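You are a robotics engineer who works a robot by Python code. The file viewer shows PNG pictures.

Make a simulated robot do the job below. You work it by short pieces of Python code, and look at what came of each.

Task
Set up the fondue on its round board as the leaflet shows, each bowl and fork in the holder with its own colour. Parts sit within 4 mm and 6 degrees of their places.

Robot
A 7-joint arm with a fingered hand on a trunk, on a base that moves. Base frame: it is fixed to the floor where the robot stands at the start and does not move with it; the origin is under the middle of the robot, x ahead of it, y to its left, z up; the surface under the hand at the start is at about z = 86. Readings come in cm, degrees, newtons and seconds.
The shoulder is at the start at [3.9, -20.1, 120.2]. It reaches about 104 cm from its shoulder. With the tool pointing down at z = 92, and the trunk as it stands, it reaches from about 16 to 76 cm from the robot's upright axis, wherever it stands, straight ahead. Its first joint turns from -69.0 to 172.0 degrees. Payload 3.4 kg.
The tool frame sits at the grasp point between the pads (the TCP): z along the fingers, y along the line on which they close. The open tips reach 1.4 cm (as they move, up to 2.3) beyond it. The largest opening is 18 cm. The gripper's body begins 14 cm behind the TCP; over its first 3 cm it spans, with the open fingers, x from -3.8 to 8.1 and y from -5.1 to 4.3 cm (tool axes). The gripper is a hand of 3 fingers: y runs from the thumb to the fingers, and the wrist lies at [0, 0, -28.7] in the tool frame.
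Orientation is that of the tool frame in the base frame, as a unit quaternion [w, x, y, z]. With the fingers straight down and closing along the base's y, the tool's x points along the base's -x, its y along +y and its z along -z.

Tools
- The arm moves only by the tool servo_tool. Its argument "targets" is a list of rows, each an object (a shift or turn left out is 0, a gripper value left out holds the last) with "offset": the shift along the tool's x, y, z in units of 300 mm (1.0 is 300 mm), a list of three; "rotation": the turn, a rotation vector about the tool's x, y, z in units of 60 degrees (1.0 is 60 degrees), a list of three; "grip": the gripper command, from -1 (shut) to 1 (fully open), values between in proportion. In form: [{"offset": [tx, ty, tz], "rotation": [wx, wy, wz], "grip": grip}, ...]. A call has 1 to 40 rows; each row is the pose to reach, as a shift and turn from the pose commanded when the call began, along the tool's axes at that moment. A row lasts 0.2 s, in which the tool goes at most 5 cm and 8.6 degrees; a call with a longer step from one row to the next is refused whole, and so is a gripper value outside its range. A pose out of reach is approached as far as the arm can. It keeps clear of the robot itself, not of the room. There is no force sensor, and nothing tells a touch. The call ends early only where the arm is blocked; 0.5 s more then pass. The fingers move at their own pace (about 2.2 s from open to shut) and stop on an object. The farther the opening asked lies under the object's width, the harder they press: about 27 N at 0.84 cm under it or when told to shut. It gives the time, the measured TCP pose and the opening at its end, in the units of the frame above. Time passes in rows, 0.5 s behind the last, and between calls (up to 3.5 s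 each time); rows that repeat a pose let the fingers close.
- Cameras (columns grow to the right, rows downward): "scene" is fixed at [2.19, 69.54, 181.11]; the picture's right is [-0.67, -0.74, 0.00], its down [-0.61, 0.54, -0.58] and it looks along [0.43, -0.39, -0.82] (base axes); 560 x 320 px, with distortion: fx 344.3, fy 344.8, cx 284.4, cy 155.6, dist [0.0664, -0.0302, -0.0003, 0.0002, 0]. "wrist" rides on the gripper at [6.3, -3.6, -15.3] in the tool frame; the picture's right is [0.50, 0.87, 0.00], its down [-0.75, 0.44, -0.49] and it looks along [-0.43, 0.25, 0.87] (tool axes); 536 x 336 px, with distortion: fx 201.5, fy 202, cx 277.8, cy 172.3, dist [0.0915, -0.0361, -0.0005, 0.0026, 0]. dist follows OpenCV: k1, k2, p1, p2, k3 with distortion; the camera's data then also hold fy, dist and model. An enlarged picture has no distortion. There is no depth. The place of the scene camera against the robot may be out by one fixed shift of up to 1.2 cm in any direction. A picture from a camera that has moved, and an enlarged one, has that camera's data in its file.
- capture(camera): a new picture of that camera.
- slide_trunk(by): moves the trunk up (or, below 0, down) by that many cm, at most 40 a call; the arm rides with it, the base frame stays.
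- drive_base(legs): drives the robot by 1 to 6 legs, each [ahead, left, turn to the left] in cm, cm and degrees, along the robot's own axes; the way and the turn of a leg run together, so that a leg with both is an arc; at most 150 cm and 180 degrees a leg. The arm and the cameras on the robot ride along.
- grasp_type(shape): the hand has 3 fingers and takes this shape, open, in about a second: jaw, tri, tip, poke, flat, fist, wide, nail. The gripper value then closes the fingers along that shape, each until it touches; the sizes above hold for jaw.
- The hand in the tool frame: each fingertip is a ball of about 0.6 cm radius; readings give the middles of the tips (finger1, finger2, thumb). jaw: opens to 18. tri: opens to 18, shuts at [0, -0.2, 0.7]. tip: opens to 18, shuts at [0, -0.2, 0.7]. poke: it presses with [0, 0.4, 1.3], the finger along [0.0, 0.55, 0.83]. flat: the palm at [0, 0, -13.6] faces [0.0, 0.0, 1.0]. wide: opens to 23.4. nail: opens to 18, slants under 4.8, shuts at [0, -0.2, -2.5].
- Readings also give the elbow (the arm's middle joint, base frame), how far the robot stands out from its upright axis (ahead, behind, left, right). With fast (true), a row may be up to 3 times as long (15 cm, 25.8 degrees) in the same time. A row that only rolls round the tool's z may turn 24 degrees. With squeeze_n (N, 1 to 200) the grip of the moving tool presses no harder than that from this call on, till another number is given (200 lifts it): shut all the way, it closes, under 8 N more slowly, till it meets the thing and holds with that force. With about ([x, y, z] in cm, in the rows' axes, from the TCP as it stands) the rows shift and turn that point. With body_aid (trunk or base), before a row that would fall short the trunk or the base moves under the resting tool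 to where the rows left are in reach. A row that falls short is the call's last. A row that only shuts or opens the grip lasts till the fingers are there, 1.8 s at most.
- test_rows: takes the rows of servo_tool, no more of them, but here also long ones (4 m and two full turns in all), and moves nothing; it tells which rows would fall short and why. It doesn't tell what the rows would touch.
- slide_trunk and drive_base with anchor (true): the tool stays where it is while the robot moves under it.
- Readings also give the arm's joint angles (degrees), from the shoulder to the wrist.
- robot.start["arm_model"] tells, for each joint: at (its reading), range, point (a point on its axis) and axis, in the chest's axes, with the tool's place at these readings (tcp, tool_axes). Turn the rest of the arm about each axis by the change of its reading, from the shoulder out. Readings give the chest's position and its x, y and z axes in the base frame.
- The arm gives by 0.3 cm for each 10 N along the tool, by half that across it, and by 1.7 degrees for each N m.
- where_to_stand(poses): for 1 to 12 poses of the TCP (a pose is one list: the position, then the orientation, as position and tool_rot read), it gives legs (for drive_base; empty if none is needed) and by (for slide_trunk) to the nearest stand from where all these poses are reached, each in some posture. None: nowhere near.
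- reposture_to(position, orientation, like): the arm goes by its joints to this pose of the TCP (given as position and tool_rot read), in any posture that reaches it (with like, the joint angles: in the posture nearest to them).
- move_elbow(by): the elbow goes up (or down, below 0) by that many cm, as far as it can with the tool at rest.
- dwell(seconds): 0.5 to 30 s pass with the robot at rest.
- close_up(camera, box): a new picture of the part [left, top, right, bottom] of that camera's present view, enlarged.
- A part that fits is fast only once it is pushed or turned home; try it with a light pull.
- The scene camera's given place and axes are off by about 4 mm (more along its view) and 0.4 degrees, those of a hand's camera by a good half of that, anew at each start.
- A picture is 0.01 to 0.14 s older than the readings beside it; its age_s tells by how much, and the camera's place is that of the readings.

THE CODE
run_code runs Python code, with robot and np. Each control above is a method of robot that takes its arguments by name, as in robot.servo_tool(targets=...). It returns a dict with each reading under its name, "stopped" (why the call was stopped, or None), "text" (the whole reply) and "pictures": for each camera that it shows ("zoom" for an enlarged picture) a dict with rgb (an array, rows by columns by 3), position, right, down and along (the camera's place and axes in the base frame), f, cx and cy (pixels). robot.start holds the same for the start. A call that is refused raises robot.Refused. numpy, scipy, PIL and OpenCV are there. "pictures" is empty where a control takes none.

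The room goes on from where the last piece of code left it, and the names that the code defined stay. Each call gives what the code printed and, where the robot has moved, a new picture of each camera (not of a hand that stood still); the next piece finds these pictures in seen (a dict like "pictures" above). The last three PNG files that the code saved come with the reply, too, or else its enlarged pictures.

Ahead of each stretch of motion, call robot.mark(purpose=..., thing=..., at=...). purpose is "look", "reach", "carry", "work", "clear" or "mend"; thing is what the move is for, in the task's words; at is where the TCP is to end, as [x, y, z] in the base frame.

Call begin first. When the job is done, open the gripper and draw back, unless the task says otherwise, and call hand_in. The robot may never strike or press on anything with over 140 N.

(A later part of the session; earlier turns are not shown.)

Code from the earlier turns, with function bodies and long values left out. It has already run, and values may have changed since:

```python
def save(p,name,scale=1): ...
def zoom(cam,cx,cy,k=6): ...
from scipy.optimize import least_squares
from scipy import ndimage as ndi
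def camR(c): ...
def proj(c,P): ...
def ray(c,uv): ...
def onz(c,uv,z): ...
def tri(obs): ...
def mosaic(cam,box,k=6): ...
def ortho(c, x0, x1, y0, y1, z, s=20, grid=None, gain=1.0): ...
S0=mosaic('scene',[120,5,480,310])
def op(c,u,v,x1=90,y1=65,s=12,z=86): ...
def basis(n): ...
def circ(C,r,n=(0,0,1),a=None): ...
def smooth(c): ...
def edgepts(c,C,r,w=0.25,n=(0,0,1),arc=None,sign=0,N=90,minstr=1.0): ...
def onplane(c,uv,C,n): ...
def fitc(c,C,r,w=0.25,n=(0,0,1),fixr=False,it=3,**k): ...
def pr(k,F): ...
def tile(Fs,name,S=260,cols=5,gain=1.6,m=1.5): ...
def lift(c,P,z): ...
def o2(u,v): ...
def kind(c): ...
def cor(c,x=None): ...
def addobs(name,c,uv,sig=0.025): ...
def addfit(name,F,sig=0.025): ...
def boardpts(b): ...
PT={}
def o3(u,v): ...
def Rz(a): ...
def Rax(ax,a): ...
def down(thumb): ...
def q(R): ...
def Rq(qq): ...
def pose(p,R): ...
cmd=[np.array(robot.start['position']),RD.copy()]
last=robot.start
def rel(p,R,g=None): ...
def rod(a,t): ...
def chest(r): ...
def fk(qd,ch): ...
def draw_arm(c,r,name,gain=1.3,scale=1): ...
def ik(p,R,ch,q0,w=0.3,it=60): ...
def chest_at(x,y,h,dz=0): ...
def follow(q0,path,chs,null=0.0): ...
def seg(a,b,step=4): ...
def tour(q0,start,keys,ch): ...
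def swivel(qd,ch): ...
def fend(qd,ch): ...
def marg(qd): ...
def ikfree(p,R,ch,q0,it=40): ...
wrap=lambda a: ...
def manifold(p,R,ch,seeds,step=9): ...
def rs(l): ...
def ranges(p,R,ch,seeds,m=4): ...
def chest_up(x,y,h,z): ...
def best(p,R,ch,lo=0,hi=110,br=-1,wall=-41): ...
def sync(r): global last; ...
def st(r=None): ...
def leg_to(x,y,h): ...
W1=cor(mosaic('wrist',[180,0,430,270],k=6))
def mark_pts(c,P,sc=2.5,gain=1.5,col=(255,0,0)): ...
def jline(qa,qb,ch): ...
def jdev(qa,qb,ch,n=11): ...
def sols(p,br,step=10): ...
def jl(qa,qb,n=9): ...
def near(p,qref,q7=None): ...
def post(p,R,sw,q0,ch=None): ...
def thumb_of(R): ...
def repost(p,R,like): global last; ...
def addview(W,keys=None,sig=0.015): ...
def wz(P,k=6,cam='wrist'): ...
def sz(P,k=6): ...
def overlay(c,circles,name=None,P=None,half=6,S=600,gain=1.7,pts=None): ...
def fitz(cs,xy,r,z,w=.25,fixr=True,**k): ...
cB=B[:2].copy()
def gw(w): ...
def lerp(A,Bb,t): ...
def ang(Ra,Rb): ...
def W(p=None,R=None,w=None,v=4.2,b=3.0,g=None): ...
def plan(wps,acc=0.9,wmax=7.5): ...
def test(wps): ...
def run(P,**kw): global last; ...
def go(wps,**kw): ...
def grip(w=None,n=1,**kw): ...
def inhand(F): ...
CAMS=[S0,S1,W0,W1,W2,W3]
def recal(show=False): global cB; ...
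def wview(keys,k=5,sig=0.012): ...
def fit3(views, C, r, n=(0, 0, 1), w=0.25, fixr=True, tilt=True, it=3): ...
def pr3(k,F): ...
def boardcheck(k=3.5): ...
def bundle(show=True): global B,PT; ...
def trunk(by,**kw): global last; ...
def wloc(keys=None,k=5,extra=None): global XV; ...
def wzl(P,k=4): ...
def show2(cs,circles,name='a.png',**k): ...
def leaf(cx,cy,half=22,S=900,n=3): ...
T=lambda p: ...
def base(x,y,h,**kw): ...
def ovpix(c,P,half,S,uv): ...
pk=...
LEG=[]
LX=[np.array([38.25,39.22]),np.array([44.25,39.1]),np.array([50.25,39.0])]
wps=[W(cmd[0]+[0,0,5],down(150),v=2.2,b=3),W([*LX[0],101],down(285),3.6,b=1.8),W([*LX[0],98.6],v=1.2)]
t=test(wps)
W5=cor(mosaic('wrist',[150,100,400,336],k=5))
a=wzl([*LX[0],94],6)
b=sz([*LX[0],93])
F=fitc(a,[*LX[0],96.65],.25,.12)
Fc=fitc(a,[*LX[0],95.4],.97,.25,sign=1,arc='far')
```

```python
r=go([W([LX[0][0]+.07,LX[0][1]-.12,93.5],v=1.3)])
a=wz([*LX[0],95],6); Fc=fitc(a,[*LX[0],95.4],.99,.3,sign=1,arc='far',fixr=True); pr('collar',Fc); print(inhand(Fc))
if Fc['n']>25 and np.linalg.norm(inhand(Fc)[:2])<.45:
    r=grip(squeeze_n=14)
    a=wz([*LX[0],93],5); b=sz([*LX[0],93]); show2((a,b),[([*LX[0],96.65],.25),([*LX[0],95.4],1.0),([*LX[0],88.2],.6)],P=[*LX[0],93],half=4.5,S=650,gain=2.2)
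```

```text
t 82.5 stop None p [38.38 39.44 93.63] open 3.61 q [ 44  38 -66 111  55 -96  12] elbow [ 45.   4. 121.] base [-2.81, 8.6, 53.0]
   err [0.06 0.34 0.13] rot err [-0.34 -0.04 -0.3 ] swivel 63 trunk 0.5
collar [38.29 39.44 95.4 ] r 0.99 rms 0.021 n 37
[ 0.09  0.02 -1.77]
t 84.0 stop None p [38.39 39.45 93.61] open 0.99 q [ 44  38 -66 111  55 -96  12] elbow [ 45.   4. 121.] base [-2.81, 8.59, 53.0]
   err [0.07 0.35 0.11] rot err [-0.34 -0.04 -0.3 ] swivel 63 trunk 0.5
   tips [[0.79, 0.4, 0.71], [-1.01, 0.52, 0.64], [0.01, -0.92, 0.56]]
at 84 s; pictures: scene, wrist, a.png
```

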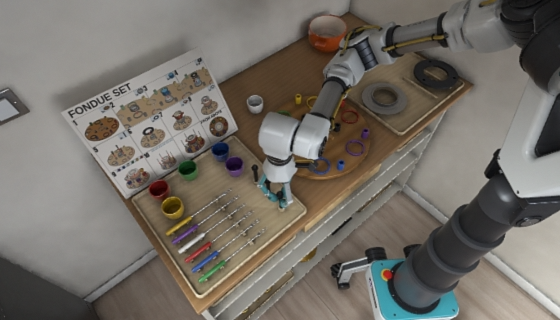

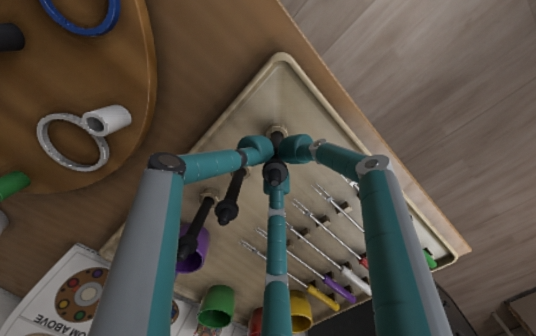

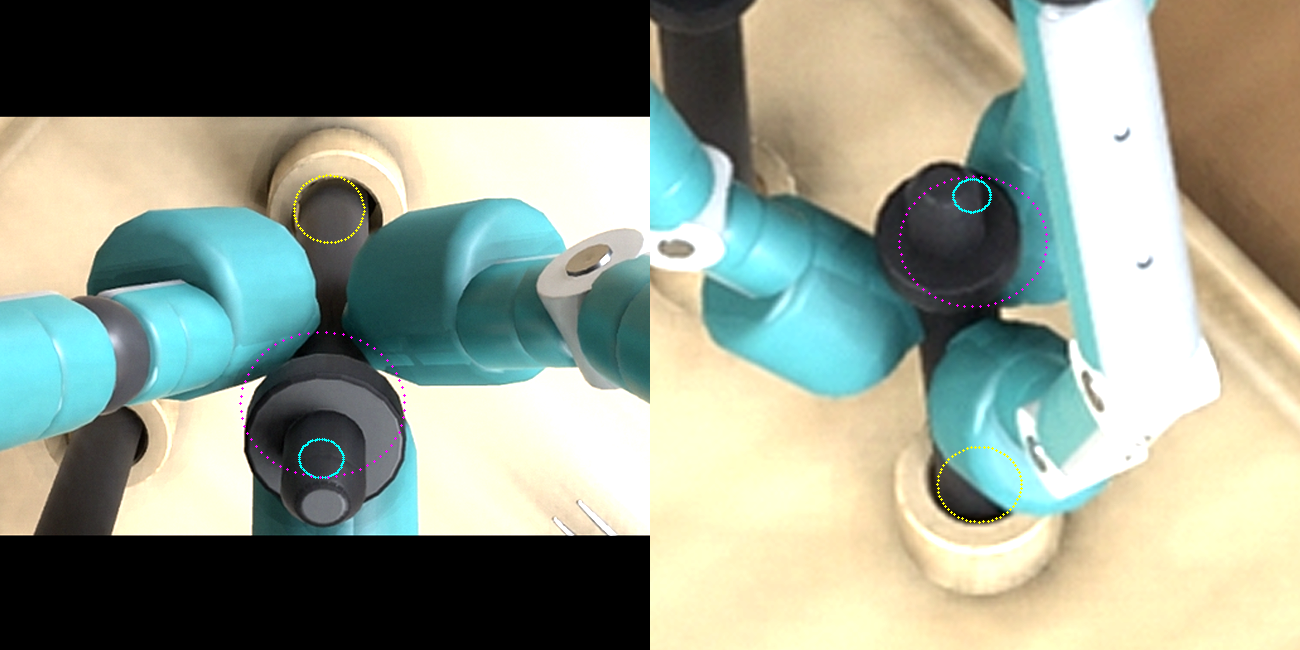

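```python
L0=PT['L0']
wps=[W(cmd[0]+[0,0,3],v=1.2,b=1.5),W([40,35,101],b=3),W([L0[0],L0[1],100.5],b=1.5),W([L0[0],L0[1],98.2],v=1.)]
if 'every row' in test(wps):
    robot.mark(purpose='carry',thing='leg',at=[float(L0[0]),float(L0[1]),94.6])
    r=go(wps); print(r['fingertips'])
    wloc(); P=np.array(last['position']); a=wzl(P-[0,0,2],4.5); b=sz(P-[0,0,2])
    show2((a,b),[(P+[0,0,3.05],.25),(P+[0,0,1.8],1.0),(P-[0,0,6.45],.6),(L0,.63)],P=P-[0,0,2],half=5,S=700,gain=2.2)
```

```text
17 rows: every row is in reach
t 87.8 stop None p [57.95 11.33 98.13] open 1.02 q [ 30  85 -54 121  73 -72 -15] elbow [ 47. -22. 139.] base [-2.82, 8.59, 53.0]
   err [ 0.17  0.13 -0.07] rot err [-0.23 -0.03 -0.3 ] swivel 99 trunk 0.5
[[0.79, 0.4, 0.71], [-0.95, 0.58, 0.68], [0.01, -0.92, 0.56]]
wloc ['gS', 'L1'] shift(base) [-0.05  0.08 -0.  ] turn [ 0.03 -0.04  0.07] res 0.011
at 88 s; pictures: scene, wrist, a.png
```

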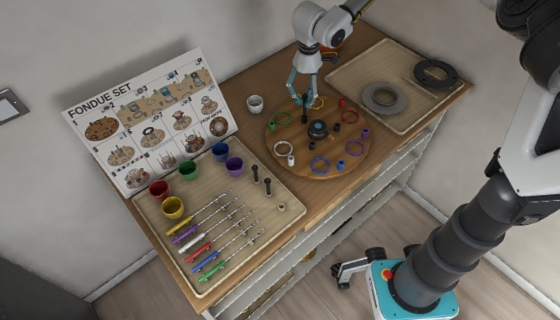

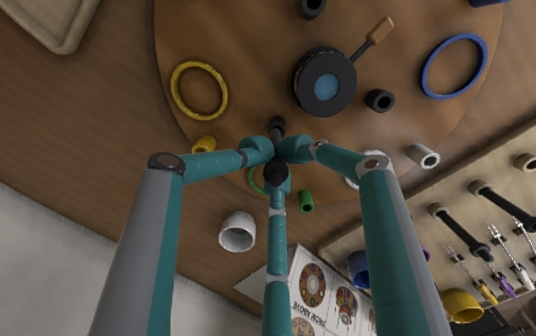

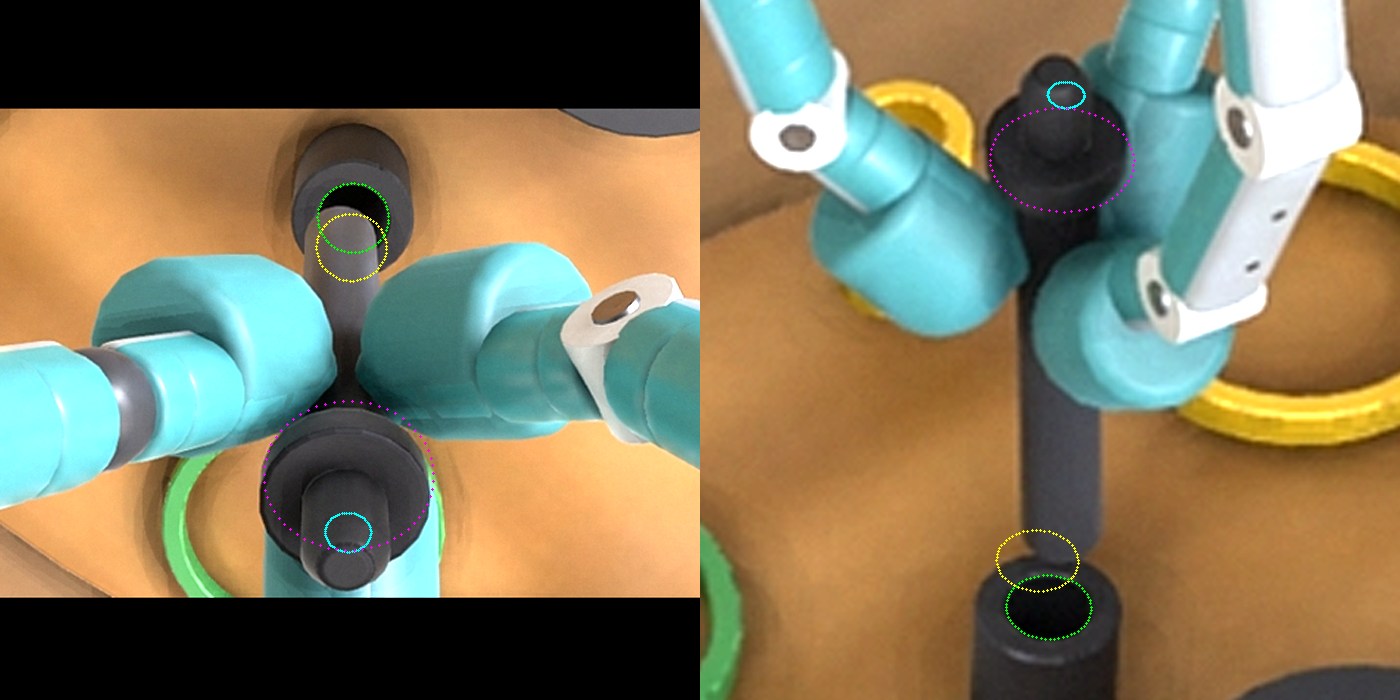

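```python
def line_edges(c,P0,u,r,ts,w=.3,sign=1,minstr=1.0):
    out=[]; g=smooth(c); H,Wd=c['rgb'].shape[:2]
    for t in ts:
        P=P0+u*t; n=np.cross(u,P-c['position']); n/=np.linalg.norm(n)
        for sd in(-1,1):
            uv=proj(c,P+sd*np.linspace(r-w,r+w,41)[:,None]*n)
            if uv.min()<2 or uv[:,0].max()>Wd-3 or uv[:,1].max()>H-3: continue
            I=np.stack([ndi.map_coordinates(g[...,k],[uv[:,1],uv[:,0]],order=1) for k in range(3)],-1); D=ndi.gaussian_filter1d(I,1.2,axis=0,order=1)
            Gd=(np.linalg.norm(D,axis=1) if sign==0 else sign*D.sum(1)/1.73)/(np.linalg.norm(uv[-1]-uv[0])/40); j=int(np.argmax(Gd))
            if j<2 or j>38 or Gd[j]<minstr: continue
            d=.5*(Gd[j-1]-Gd[j+1])/(Gd[j-1]-2*Gd[j]+Gd[j+1]-1e-9); out.append((uv[j]+d*(uv[j+1]-uv[j-1])/2,sd,t))
    return out
def fitaxis(P0,u,segs,pts=(),it=3,w=.3,prior=None):
    # segs: (cam, r, stations, sign); pts: (cam, uv, t) image points on the axis at station t (they fix the place along it)
    P0=np.array(P0,float); u=np.array(u,float)/np.linalg.norm(u)
    for i in range(it):
        E=[(c,r,line_edges(c,P0,u,r,ts,max(w/1.7**i,.1),sg)) for c,r,ts,sg in segs]; e1,e2,_=basis(u)
        def un(p): v=u+p[3]*e1+p[4]*e2; return P0+p[:3],v/np.linalg.norm(v)
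        def f(p):
            A,v=un(p); res=[]
            for c,r,L in E:
                if not L: continue
                d=ray(c,np.array([x[0] for x in L])); n=np.cross(v,d); n/=np.linalg.norm(n,axis=1)[:,None]
                res.append(n@(c['position']-A)-np.array([x[1] for x in L])*(r+p[5]))
            for c,uv,t in pts:
                d=ray(c,uv); qq=A+v*t-c['position']; res.append(2.5*(qq-d*(qq@d)))
            return np.r_[np.concatenate(res),p[:5]*.01,p[5]*.5]
        s=least_squares(f,np.zeros(6),loss='cauchy',f_scale=.04); P0,u=un(s.x)
    print('axis at',P0,'tilt deg',np.degrees(u[:2]),'dr %.3f'%s.x[5],'med %.3f'%np.median(np.abs(s.fun)),[len(e[2]) for e in E]); return P0,u
def legfit(a,b,top0,foot0):
    top0=np.array(top0,float); u=top0-foot0; u/=np.linalg.norm(u)
    Fa=fitc(a,top0,.27,.12,n=u,fixr=True); pts=[(a,proj(a,Fa['C']),9.5)]
    Fb=fitc(b,top0-.35*u,.45,.15,n=u,arc='far',sign=1,fixr=True); pts.append((b,proj(b,Fb['C']),9.15))
    return fitaxis(top0-9.5*u,u,[(a,.58,np.arange(.8,2.6,.15),1),(b,.58,np.arange(.8,2.6,.15),1)],pts)
def legshow(a,b,A,u,tg,**k): show2((a,b),[(A+9.5*u,.27,u),(A+8.25*u,1.,u),(A+.5*u,.58,u),(tg,.63),(A,.3,u)],P=A+4.5*u,half=5,S=700,gain=2.2,**k)
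Pc=P-[0,0,2]
top,e=tri([(a,ovpix(a,Pc,5,700,(347,569))),(b,ovpix(b,Pc,5,700,(354,68)))]); foot,e2=tri([(a,ovpix(a,Pc,5,700,(340,232))),(b,ovpix(b,Pc,5,700,(365,540)))]); print(top,e,foot,e2)
A,u=legfit(a,b,top,foot); legshow(a,b,A,u,L0)
```

```text
[ 58.08  11.45 101.66] [np.float64(0.006503340686026358), np.float64(0.006503340685991133)] [57.81 10.93 91.96] [np.float64(0.014418240867473163), np.float64(0.01441824086747159)]
axis at [58.   10.84 92.23] tilt deg [0.21 3.55] dr -0.011 med 0.005 [17, 24]
at 88 s; pictures: a.png
```

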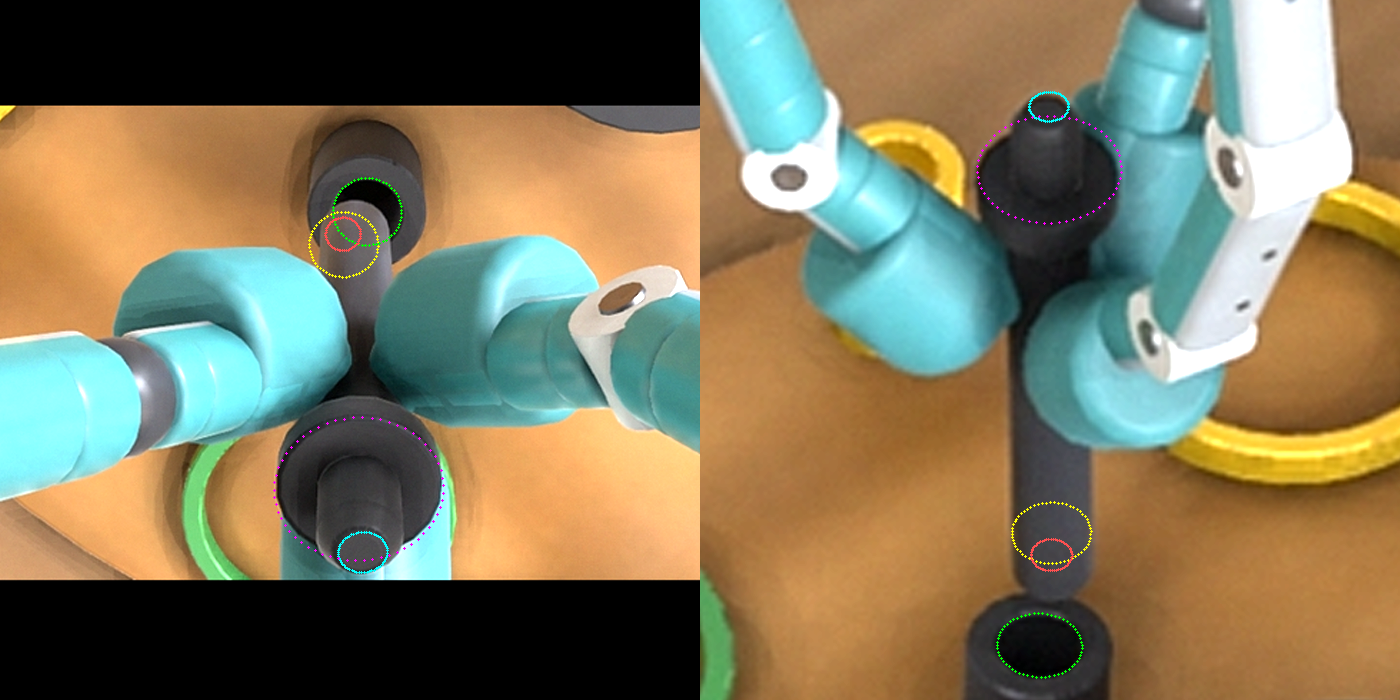

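```python
def legfit(a,b,top0,foot0,sa=np.arange(2.0,3.3,.1),sb=np.arange(.8,3.0,.15),w=.2):
    top0=np.array(top0,float); u=top0-foot0; u/=np.linalg.norm(u)
    Fa=fitc(a,top0,.27,.12,n=u,fixr=True); pts=[(a,proj(a,Fa['C']),9.6)]
    Fb=fitc(b,top0-.25*u,.45,.15,n=u,arc='far',sign=1,fixr=True); pts.append((b,proj(b,Fb['C']),9.35))
    return fitaxis(top0-9.6*u,u,[(a,.57,sa,1),(b,.57,sb,1)],pts,w=w)
def legshow(a,b,A,u,tg,**k): show2((a,b),[(A+9.6*u,.27,u),(A+8.35*u,1.,u),(A+.5*u,.57,u),(tg,.63),(A,.35,u),(A+2.5*u,.57,u)],P=A+4.5*u,half=5,S=700,gain=2.2,**k)
A,u=legfit(a,b,top,foot); legshow(a,b,A,u,L0)
```

```text
axis at [57.71 11.1  92.09] tilt deg [2.1  2.05] dr -0.004 med 0.005 [14, 30]
at 88 s; pictures: a.png
```

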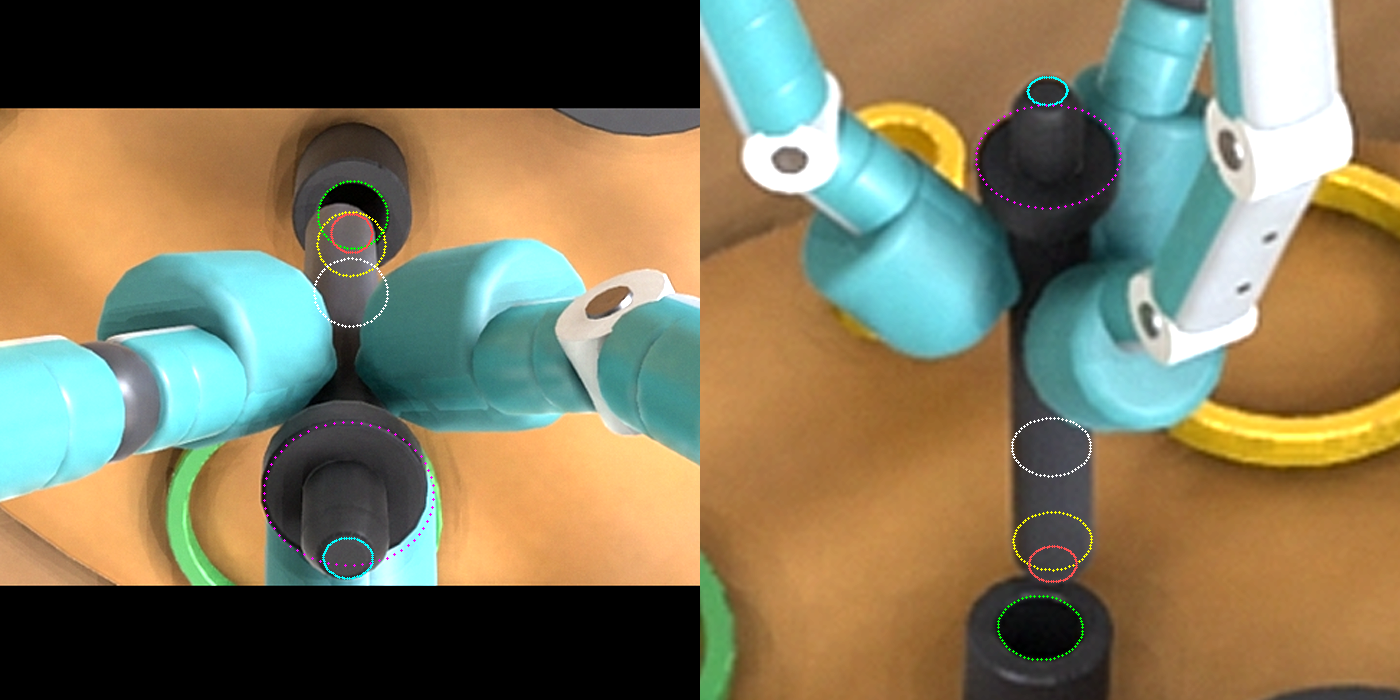

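```python
def legfit(a,b,top0,foot0,w=.18,sb=np.arange(.8,3.0,.15)):
    top0=np.array(top0,float); u=top0-foot0; u/=np.linalg.norm(u)
    Fa=fitc(a,top0,.27,.12,n=u,fixr=True); pts=[(a,proj(a,Fa['C']),9.6)]
    Fb=fitc(b,top0-.25*u,.45,.15,n=u,arc='far',sign=1,fixr=True); pts.append((b,proj(b,Fb['C']),9.35))
    Ff=fitc(a,foot0+.35*u,.57,w,n=u,arc='near',fixr=True); pts.append((a,proj(a,Ff['C']),.35)); print('   foot arc',Ff['n'],round(Ff['rms'],3))
    return fitaxis(top0-9.6*u,u,[(b,.57,sb,1)],pts,w=.3)
A,u=legfit(a,b,top,foot)
def align(u,v=(0,0,1)):
    v=np.array(v,float); ax=np.cross(u,v); s=np.linalg.norm(ax); return np.eye(3) if s<1e-9 else Rax(ax,np.degrees(np.arctan2(s,u@v)))
Rc=align(u); tg=np.array([L0[0],L0[1],91.15]); p1=tg+Rc@(cmd[0]-A); R1=Rc@cmd[1]; print(p1)
assert np.linalg.norm(A[:2]-[57.81,10.93])<.12
r=go([W(p1,R1,v=.5)])
wloc(); a=wzl(tg+[0,0,4.5],4.5); b=sz(tg+[0,0,4.5]); A,u=legfit(a,b,tg+[0,0,9.6],tg); legshow(a,b,A,u,L0); print(L0)
```

```text
foot arc 45 0.008
axis at [57.78 11.04 92.09] tilt deg [1.7  2.46] dr -0.004 med 0.003 [30]
[57.61 11.11 97.26]
t 88.9 stop None p [57.68 11.36 97.16] open 1.02 q [ 27  87 -55 123  70 -66 -13] elbow [ 47. -22. 140.] base [-2.81, 8.6, 53.0]
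   err [ 0.07  0.25 -0.1 ] rot err [ 0.06  0.07 -0.16] swivel 102 trunk 0.5
wloc ['gS', 'L1'] shift(base) [-0.01 -0.04 -0.07] turn [ 0.   -0.    0.07] res 0.008
   foot arc 45 0.006
axis at [57.89 11.16 91.05] tilt deg [-0.85  0.68] dr -0.008 med 0.012 [30]
[57.78 11.2  90.7 ]
at 89 s; pictures: scene, wrist, a.png
```

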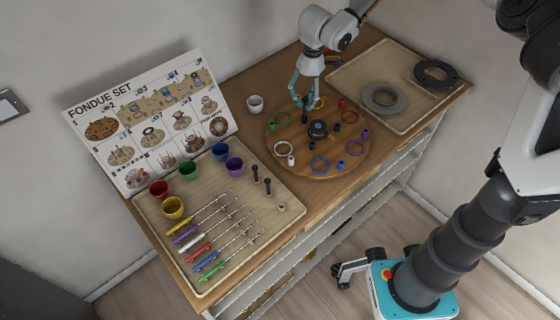

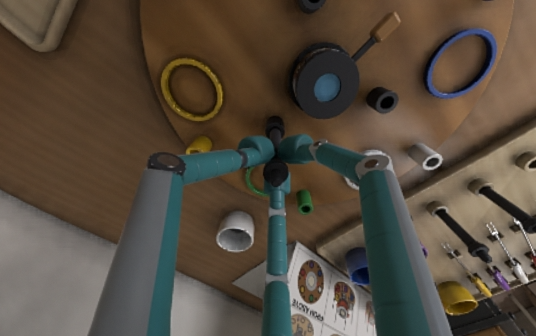

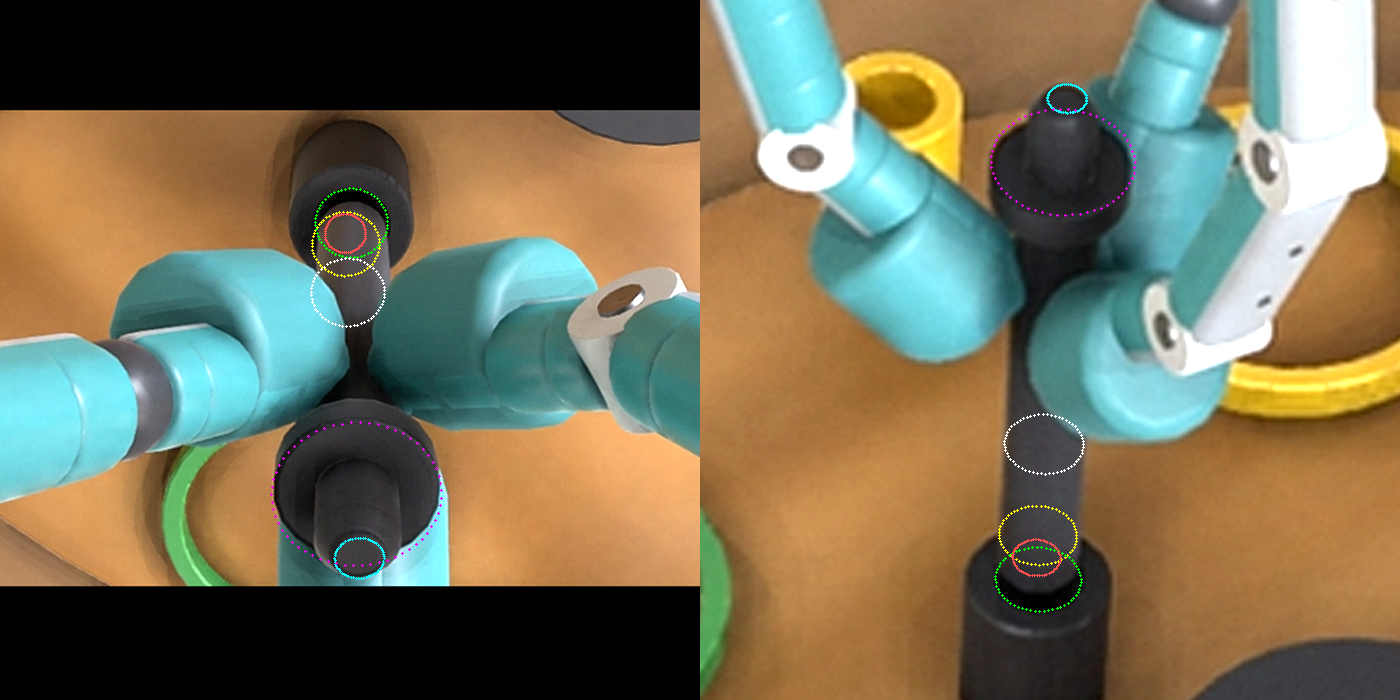

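```python
robot.mark(purpose='work',thing='leg',at=[float(v) for v in cmd[0]-[0,0,2.8]])
r=go([W(cmd[0]-[0,0,2.8],v=.5)]); print(r['fingertips'])
def pintop(a,b,top0):
    top0=np.array(top0,float); Fa=fitc(a,top0,.27,.15,fixr=True); Fb=fitc(b,top0-[0,0,.25],.45,.25,arc='far',sign=1,fixr=True)
    P,e=tri([(a,proj(a,Fa['C'])),(b,proj(b,Fb['C']+[0,0,.25]))]); print('pin top',P,np.round(e,2),Fa['n'],Fb['n']); return P
wloc(); tg=np.array([L0[0],L0[1],88.2]); a=wzl(tg+[0,0,6],4.5); b=sz(tg+[0,0,5]); T_=pintop(a,b,tg+[0,0,9.75]); legshow(a,b,T_-[0,0,9.6],np.array([0,0,1.]),L0)
```

```text
t 90.4 stop None p [57.74 11.08 94.42] open 0.93 q [ 25  85 -57 120  67 -64 -13] elbow [ 47. -22. 139.] base [-2.81, 8.6, 53.0]
   err [ 0.13 -0.03 -0.04] rot err [ 0.07  0.08 -0.28] swivel 103 trunk 0.5
[[0.79, 0.4, 0.71], [-0.83, 0.57, 0.66], [0.02, -1.0, 0.71]]
wloc ['gS', 'L1'] shift(base) [0.03 0.11 0.01] turn [ 0.05 -0.02  0.05] res 0.009
pin top [57.85 11.   97.87] [0.01 0.01] 80 44
at 90 s; pictures: scene, wrist, a.png
```

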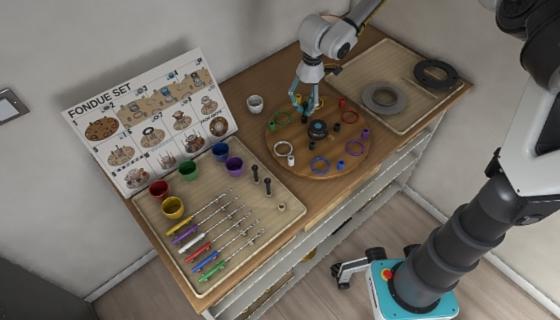

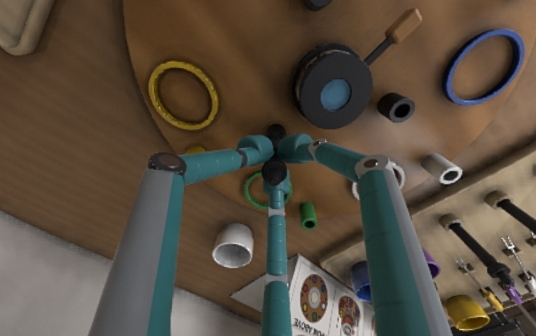

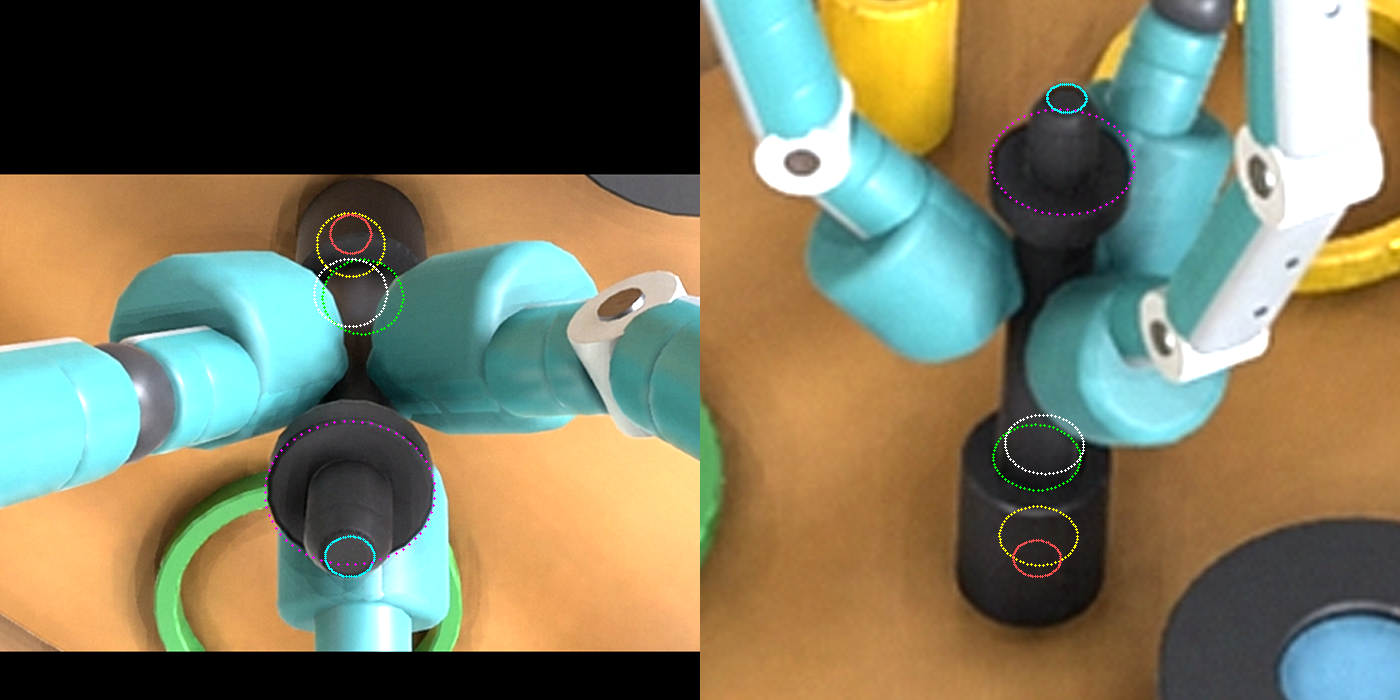

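```python
r=go([W(cmd[0]+[-.04,.1,-.45],v=.3)]); print(r['fingertips'])
wloc(); a=wzl(tg+[0,0,6],4.5); b=sz(tg+[0,0,5]); T_=pintop(a,b,T_-[0,0,.2]); print(inhand(dict(C=T_)))
F=fit3([(wzl([*cB,92],4),{}),(sz([*cB,92]),{})],[*cB,92],1.19,w=.3,tilt=False); pr3('lid hole',F)
save(ortho(wzl([49,11.4,92],3.5),43,55,7,16,F['C'][2],s=50,grid=1,gain=1.8),'a.png')
```

```text
t 91.1 stop None p [57.72 11.24 94.37] open 0.93 q [ 25  85 -57 120  67 -64 -13] elbow [ 47. -22. 138.] base [-2.81, 8.6, 53.0]
   err [0.15 0.03 0.36] rot err [ 0.08 -0.04 -0.28] swivel 103 trunk 0.5
[[0.73, 0.4, 0.63], [-0.83, 0.57, 0.66], [0.02, -1.0, 0.71]]
wloc ['gS', 'L1'] shift(base) [-0.11 -0.01  0.03] turn [-0.01 -0.02  0.01] res 0.002
pin top [58.01 11.01 97.6 ] [0.01 0.01] 59 44
[-0.35 -0.19 -3.23]
lid hole [51.04 11.41 91.95] r 1.19 tilt deg [0. 0.] med 0.018 [90, 90]
at 91 s; pictures: scene, wrist, a.png
```

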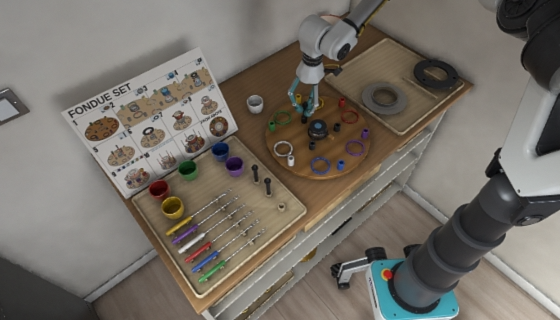

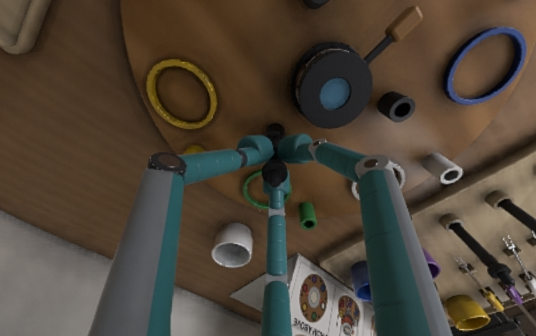

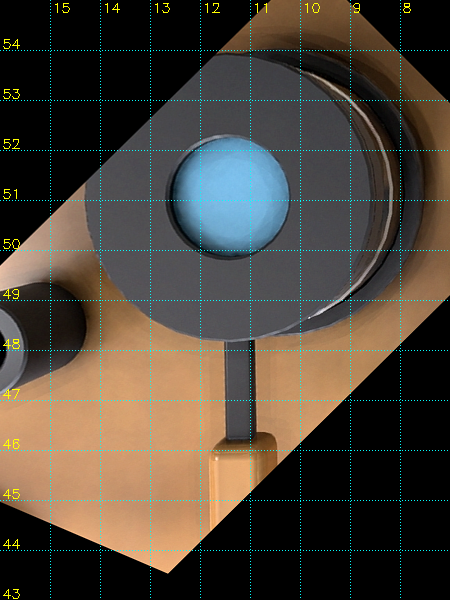

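```python
robot.mark(purpose='clear',thing='leg',at=[57.7,11.2,101])
r=run([(cmd[0]+[0,0,.25],cmd[1],gw(3.6))]+[(cmd[0]+[0,0,.3],cmd[1],gw(3.6))]*2)
wps=[W([L0[0],L0[1],101.5],down(285),v=2.0,b=1.5),W([*LX[1],101],b=1.8),W([LX[1][0]+.03,LX[1][1]-.08,98.3],v=1.2)]
t=test(wps)
if 'every row' in t:
    robot.mark(purpose='reach',thing='leg',at=[44.25,39.1,93.5])
    r=go(wps)
    a=wz([*LX[1],95],6); Fc=fitc(a,[*LX[1],95.4],.99,.3,sign=1,arc='far',fixr=True); pr('collar',Fc); print(inhand(Fc))
```

```text
t 92.3 stop None p [57.57 11.32 94.02] open 3.63 q [ 25  85 -57 120  67 -64 -13] elbow [ 47. -22. 138.] base [-2.81, 8.59, 53.0]
   err [ 0.    0.11 -0.29] rot err [ 0.05  0.19 -0.4 ] swivel 102 trunk 0.5
17 rows: every row is in reach
t 96.2 stop None p [44.36 39.02 98.17] open 3.74 q [ 48  41 -61 109  60 -98   5] elbow [ 47.   3. 124.] base [-2.81, 8.6, 53.0]
   err [ 0.08  0.   -0.13] rot err [ 0.01 -0.11  0.06] swivel 64 trunk 0.5
collar [44.32 39.2  95.4 ] r 0.99 rms 0.004 n 45
[0.   0.18 2.77]
at 96 s; pictures: scene, wrist, 392_zoom.png
```

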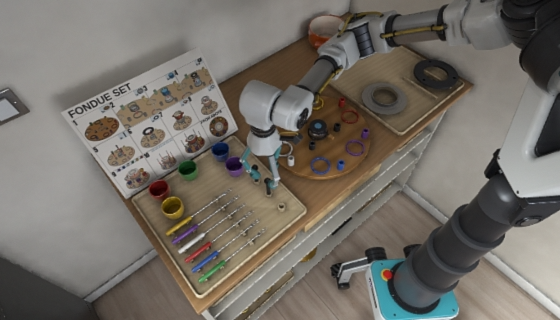

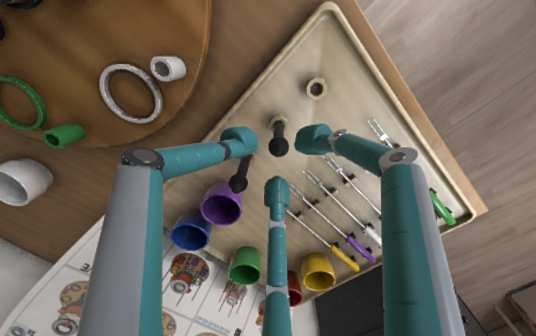

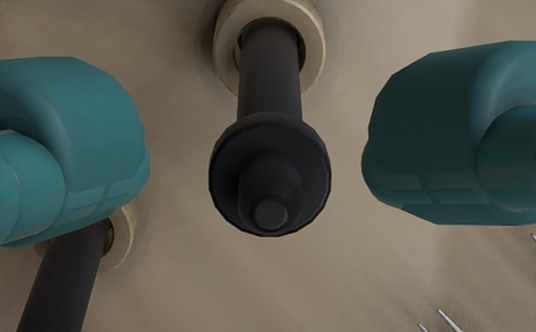

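```python
def take_leg(xy,dxy):
    r=go([W([cmd[0][0]+dxy[0],cmd[0][1]+dxy[1],93.5],v=1.3)])
    a=wz([*xy,95],6); Fc=fitc(a,[*xy,95.4],.99,.3,sign=1,arc='far',fixr=True); pr('collar',Fc); print(inhand(Fc))
    assert Fc['n']>25 and np.linalg.norm(inhand(Fc)[:2])<.5
    return grip(squeeze_n=14)
def carry_leg(L,via):
    wps=[W(cmd[0]+[0,0,3],v=1.2,b=1.5),W([*via,100.8],b=3),W([L[0],L[1],100.3],b=1.5),W([L[0],L[1],97.9],v=1.)]
    assert 'every row' in test(wps)
    robot.mark(purpose='carry',thing='leg',at=[float(L[0]),float(L[1]),94.4])
    r=go(wps); print(r['fingertips']); wloc(); P=np.array(last['position']); a=wzl(P-[0,0,2],4.5); b=sz(P-[0,0,2])
    show2((a,b),[(P+[0,0,3.4],.25),(P-[0,0,6.3],.57),(L,.63)],P=P-[0,0,2],half=5,S=700,gain=2.2); return a,b,P-[0,0,2]
take_leg(LX[1],[-.1,0])
L2=PT['L2']; a,b,Pc=carry_leg(L2,[44.5,35])
```

```text
t 97.6 stop None p [44.3  39.08 93.5 ] open 3.74 q [ 45  40 -63 105  56 -94   4] elbow [ 46.   2. 122.] base [-2.81, 8.6, 53.0]
   err [0.12 0.06 0.  ] rot err [-0.11 -0.01 -0.07] swivel 64 trunk 0.5
collar [44.37 39.14 95.4 ] r 0.99 rms 0.017 n 36
[-0.08  0.04 -1.9 ]
t 99.7 stop None p [44.3  39.1  93.49] open 0.95 q [ 45  40 -63 105  56 -94   4] elbow [ 46.   2. 122.] base [-2.81, 8.6, 53.0]
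   err [ 0.12  0.08 -0.01] rot err [ 0.01 -0.11 -0.07] swivel 64 trunk 0.5
   tips [[0.89, 0.49, 0.65], [-0.98, 0.55, 0.75], [0.03, -0.74, 0.61]]
17 rows: every row is in reach
t 103.6 stop None p [47.59  5.56 97.79] open 1.08 q [ 21  98 -61 140  62 -59   0] elbow [ 45. -25. 146.] base [-2.81, 8.59, 53.0]
   err [ 0.11  0.06 -0.11] rot err [ 0.    0.   -0.18] swivel 114 trunk 0.5
[[0.89, 0.49, 0.65], [-0.89, 0.55, 0.59], [0.03, -0.74, 0.61]]
wloc ['yS', 'rS', 'pS', 'bS', 'L1'] shift(base) [ 0.03 -0.15 -0.06] turn [-0.02 -0.06  0.  ] res 0.021
at 104 s; pictures: scene, wrist, a.png
```

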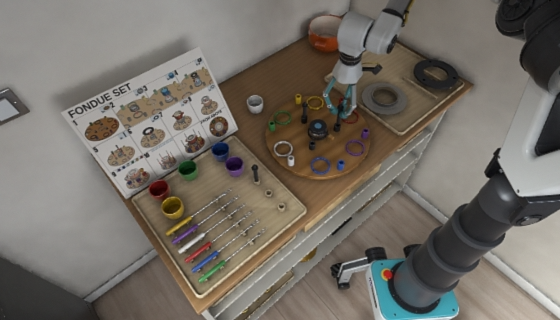

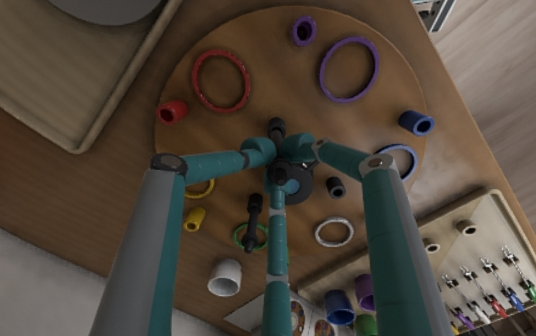

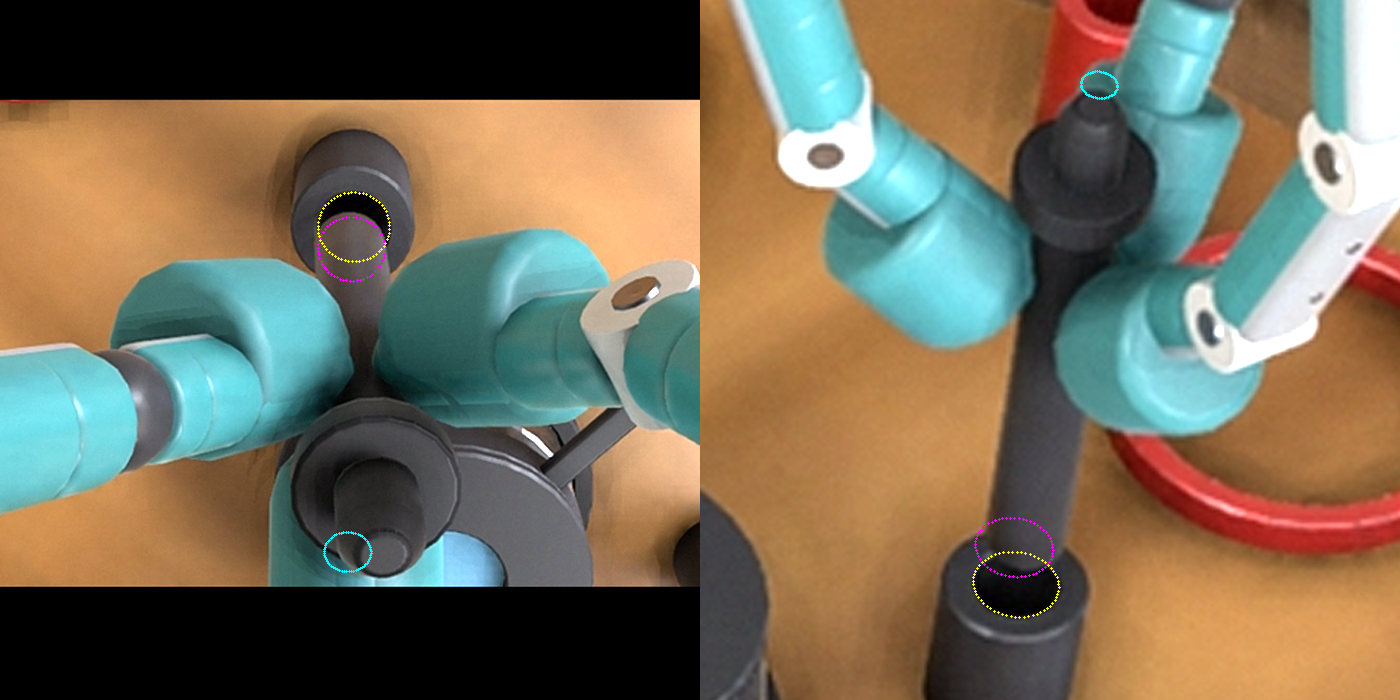

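```python
def leg_pick(a,b,Pc,ta,tb,fa,fb):
    top,e=tri([(a,ovpix(a,Pc,5,700,ta)),(b,ovpix(b,Pc,5,700,tb))]); foot,e2=tri([(a,ovpix(a,Pc,5,700,fa)),(b,ovpix(b,Pc,5,700,fb))]); print('picked',top,round(e[0],2),foot,round(e2[0],2))
    u=(top-foot)/np.linalg.norm(top-foot); print('tilt',np.degrees(u[:2]),'len %.2f'%np.linalg.norm(top-foot)); return top,foot,u
top,foot,u0=leg_pick(a,b,Pc,(386,550),(399,106),(351,231),(329,553))
A,u=legfit(a,b,top,foot); print(L2)
```

```text
picked [ 47.3    5.85 101.18] 0.02 [47.42  5.37 91.34] 0.02
tilt [-0.67  2.78] len 9.85
   foot arc 45 0.017
axis at [47.45  5.59 91.61] tilt deg [-0.5   1.72] dr -0.022 med 0.007 [30]
[47.48  5.5  90.7 ]
at 104 s; pictures: none, as the robot has not moved
```

```python
def leg_mouth(L,foot,u):
    Rc=align(u); tg=np.array([L[0],L[1],90.85]); r=go([W(tg+Rc@(cmd[0]-foot),Rc@cmd[1],v=.5)])
    wloc(); a=wzl(tg+[0,0,4.5],4.5); b=sz(tg+[0,0,4.5]); show2((a,b),[(tg+[0,0,9.85],.27),(tg+[0,0,.5],.57),(L,.63)],P=tg+[0,0,4.5],half=5,S=700,gain=2.2); return a,b
a,b=leg_mouth(L2,foot,u0)
```

```text
t 104.8 stop None p [47.58  5.6  97.4 ] open 1.08 q [ 20 100 -63 139  61 -53  -1] elbow [ 45. -26. 148.] base [-2.81, 8.6, 53.0]
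   err [-0.03  0.29 -0.01] rot err [ 0.04 -0.18 -0.06] swivel 118 trunk 0.5
wloc ['yS', 'rS', 'pS', 'bS', 'L1'] shift(base) [-0.08 -0.05 -0.04] turn [ 0.   -0.03 -0.04] res 0.011
at 105 s; pictures: scene, wrist, a.png
```

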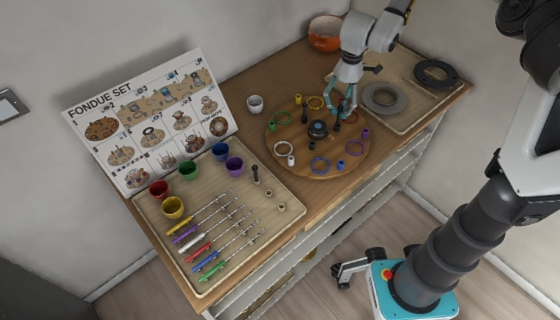

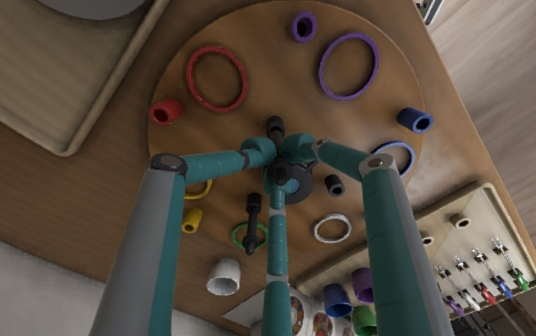

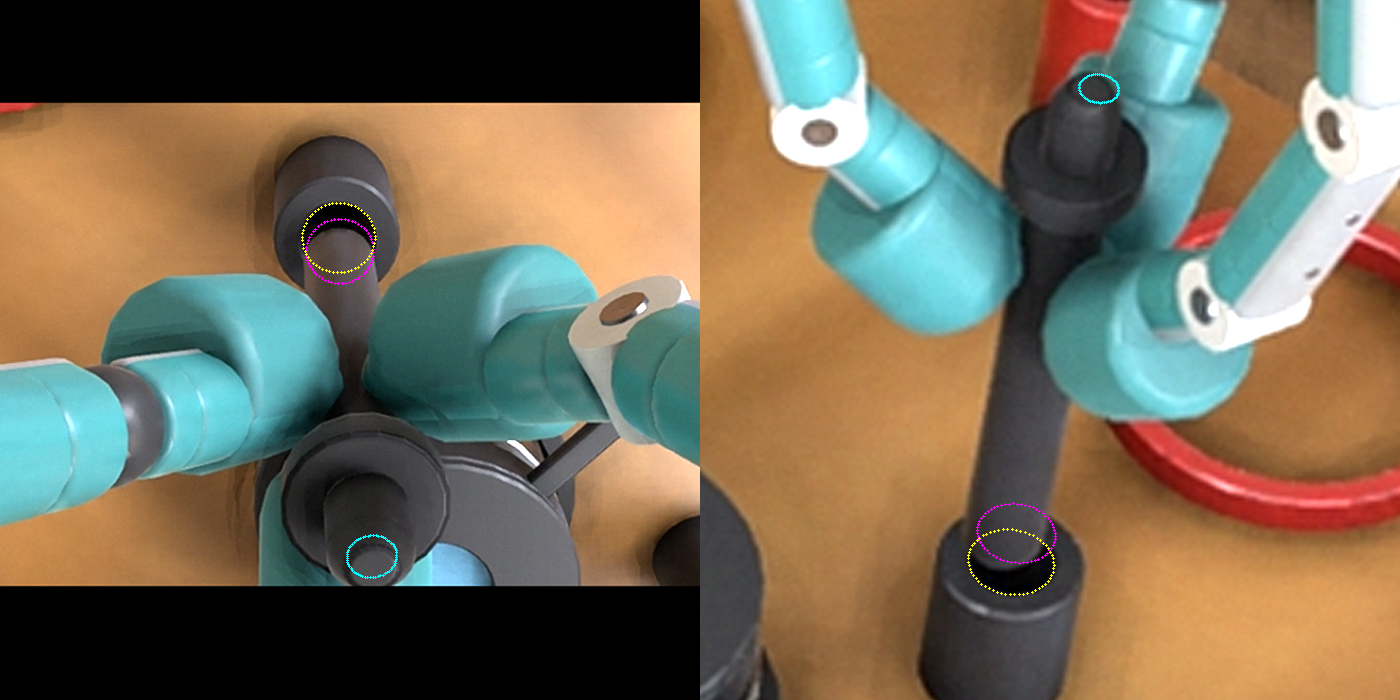

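```python
def leg_in(L,dxy,dz=3.15):
    p0=cmd[0].copy(); robot.mark(purpose='work',thing='leg',at=[float(v) for v in p0-[0,0,dz]])
    r=go([W(p0+[dxy[0],dxy[1],-.1],v=.3,b=.05),W(p0+[dxy[0],dxy[1],-dz],v=.5)]); print(r['fingertips'])
    wloc(); tg=np.array([L[0],L[1],88.2]); a=wzl(tg+[0,0,6],4.5); b=sz(tg+[0,0,5]); T_=pintop(a,b,tg+[0,0,9.6]); legshow(a,b,T_-[0,0,9.6],np.array([0,0,1.]),L); return T_
T_=leg_in(L2,[-.08,-.1])
```

```text
t 106.6 stop None p [47.68  5.34 94.46] open 1.09 q [ 18  97 -65 136  57 -52   0] elbow [ 45. -25. 146.] base [-2.81, 8.6, 53.0]
   err [0.15 0.13 0.2 ] rot err [ 0.03 -0.06 -0.05] swivel 118 trunk 0.5
[[0.84, 0.46, 0.63], [-0.94, 0.53, 0.58], [-0.06, -0.8, 0.57]]
wloc ['rS', 'pS', 'bS', 'L1'] shift(base) [-0.02  0.04 -0.01] turn [ 0.   -0.12 -0.06] res 0.013
pin top [47.59  5.46 97.86] [0.01 0.01] 82 41
at 107 s; pictures: scene, wrist, a.png
```

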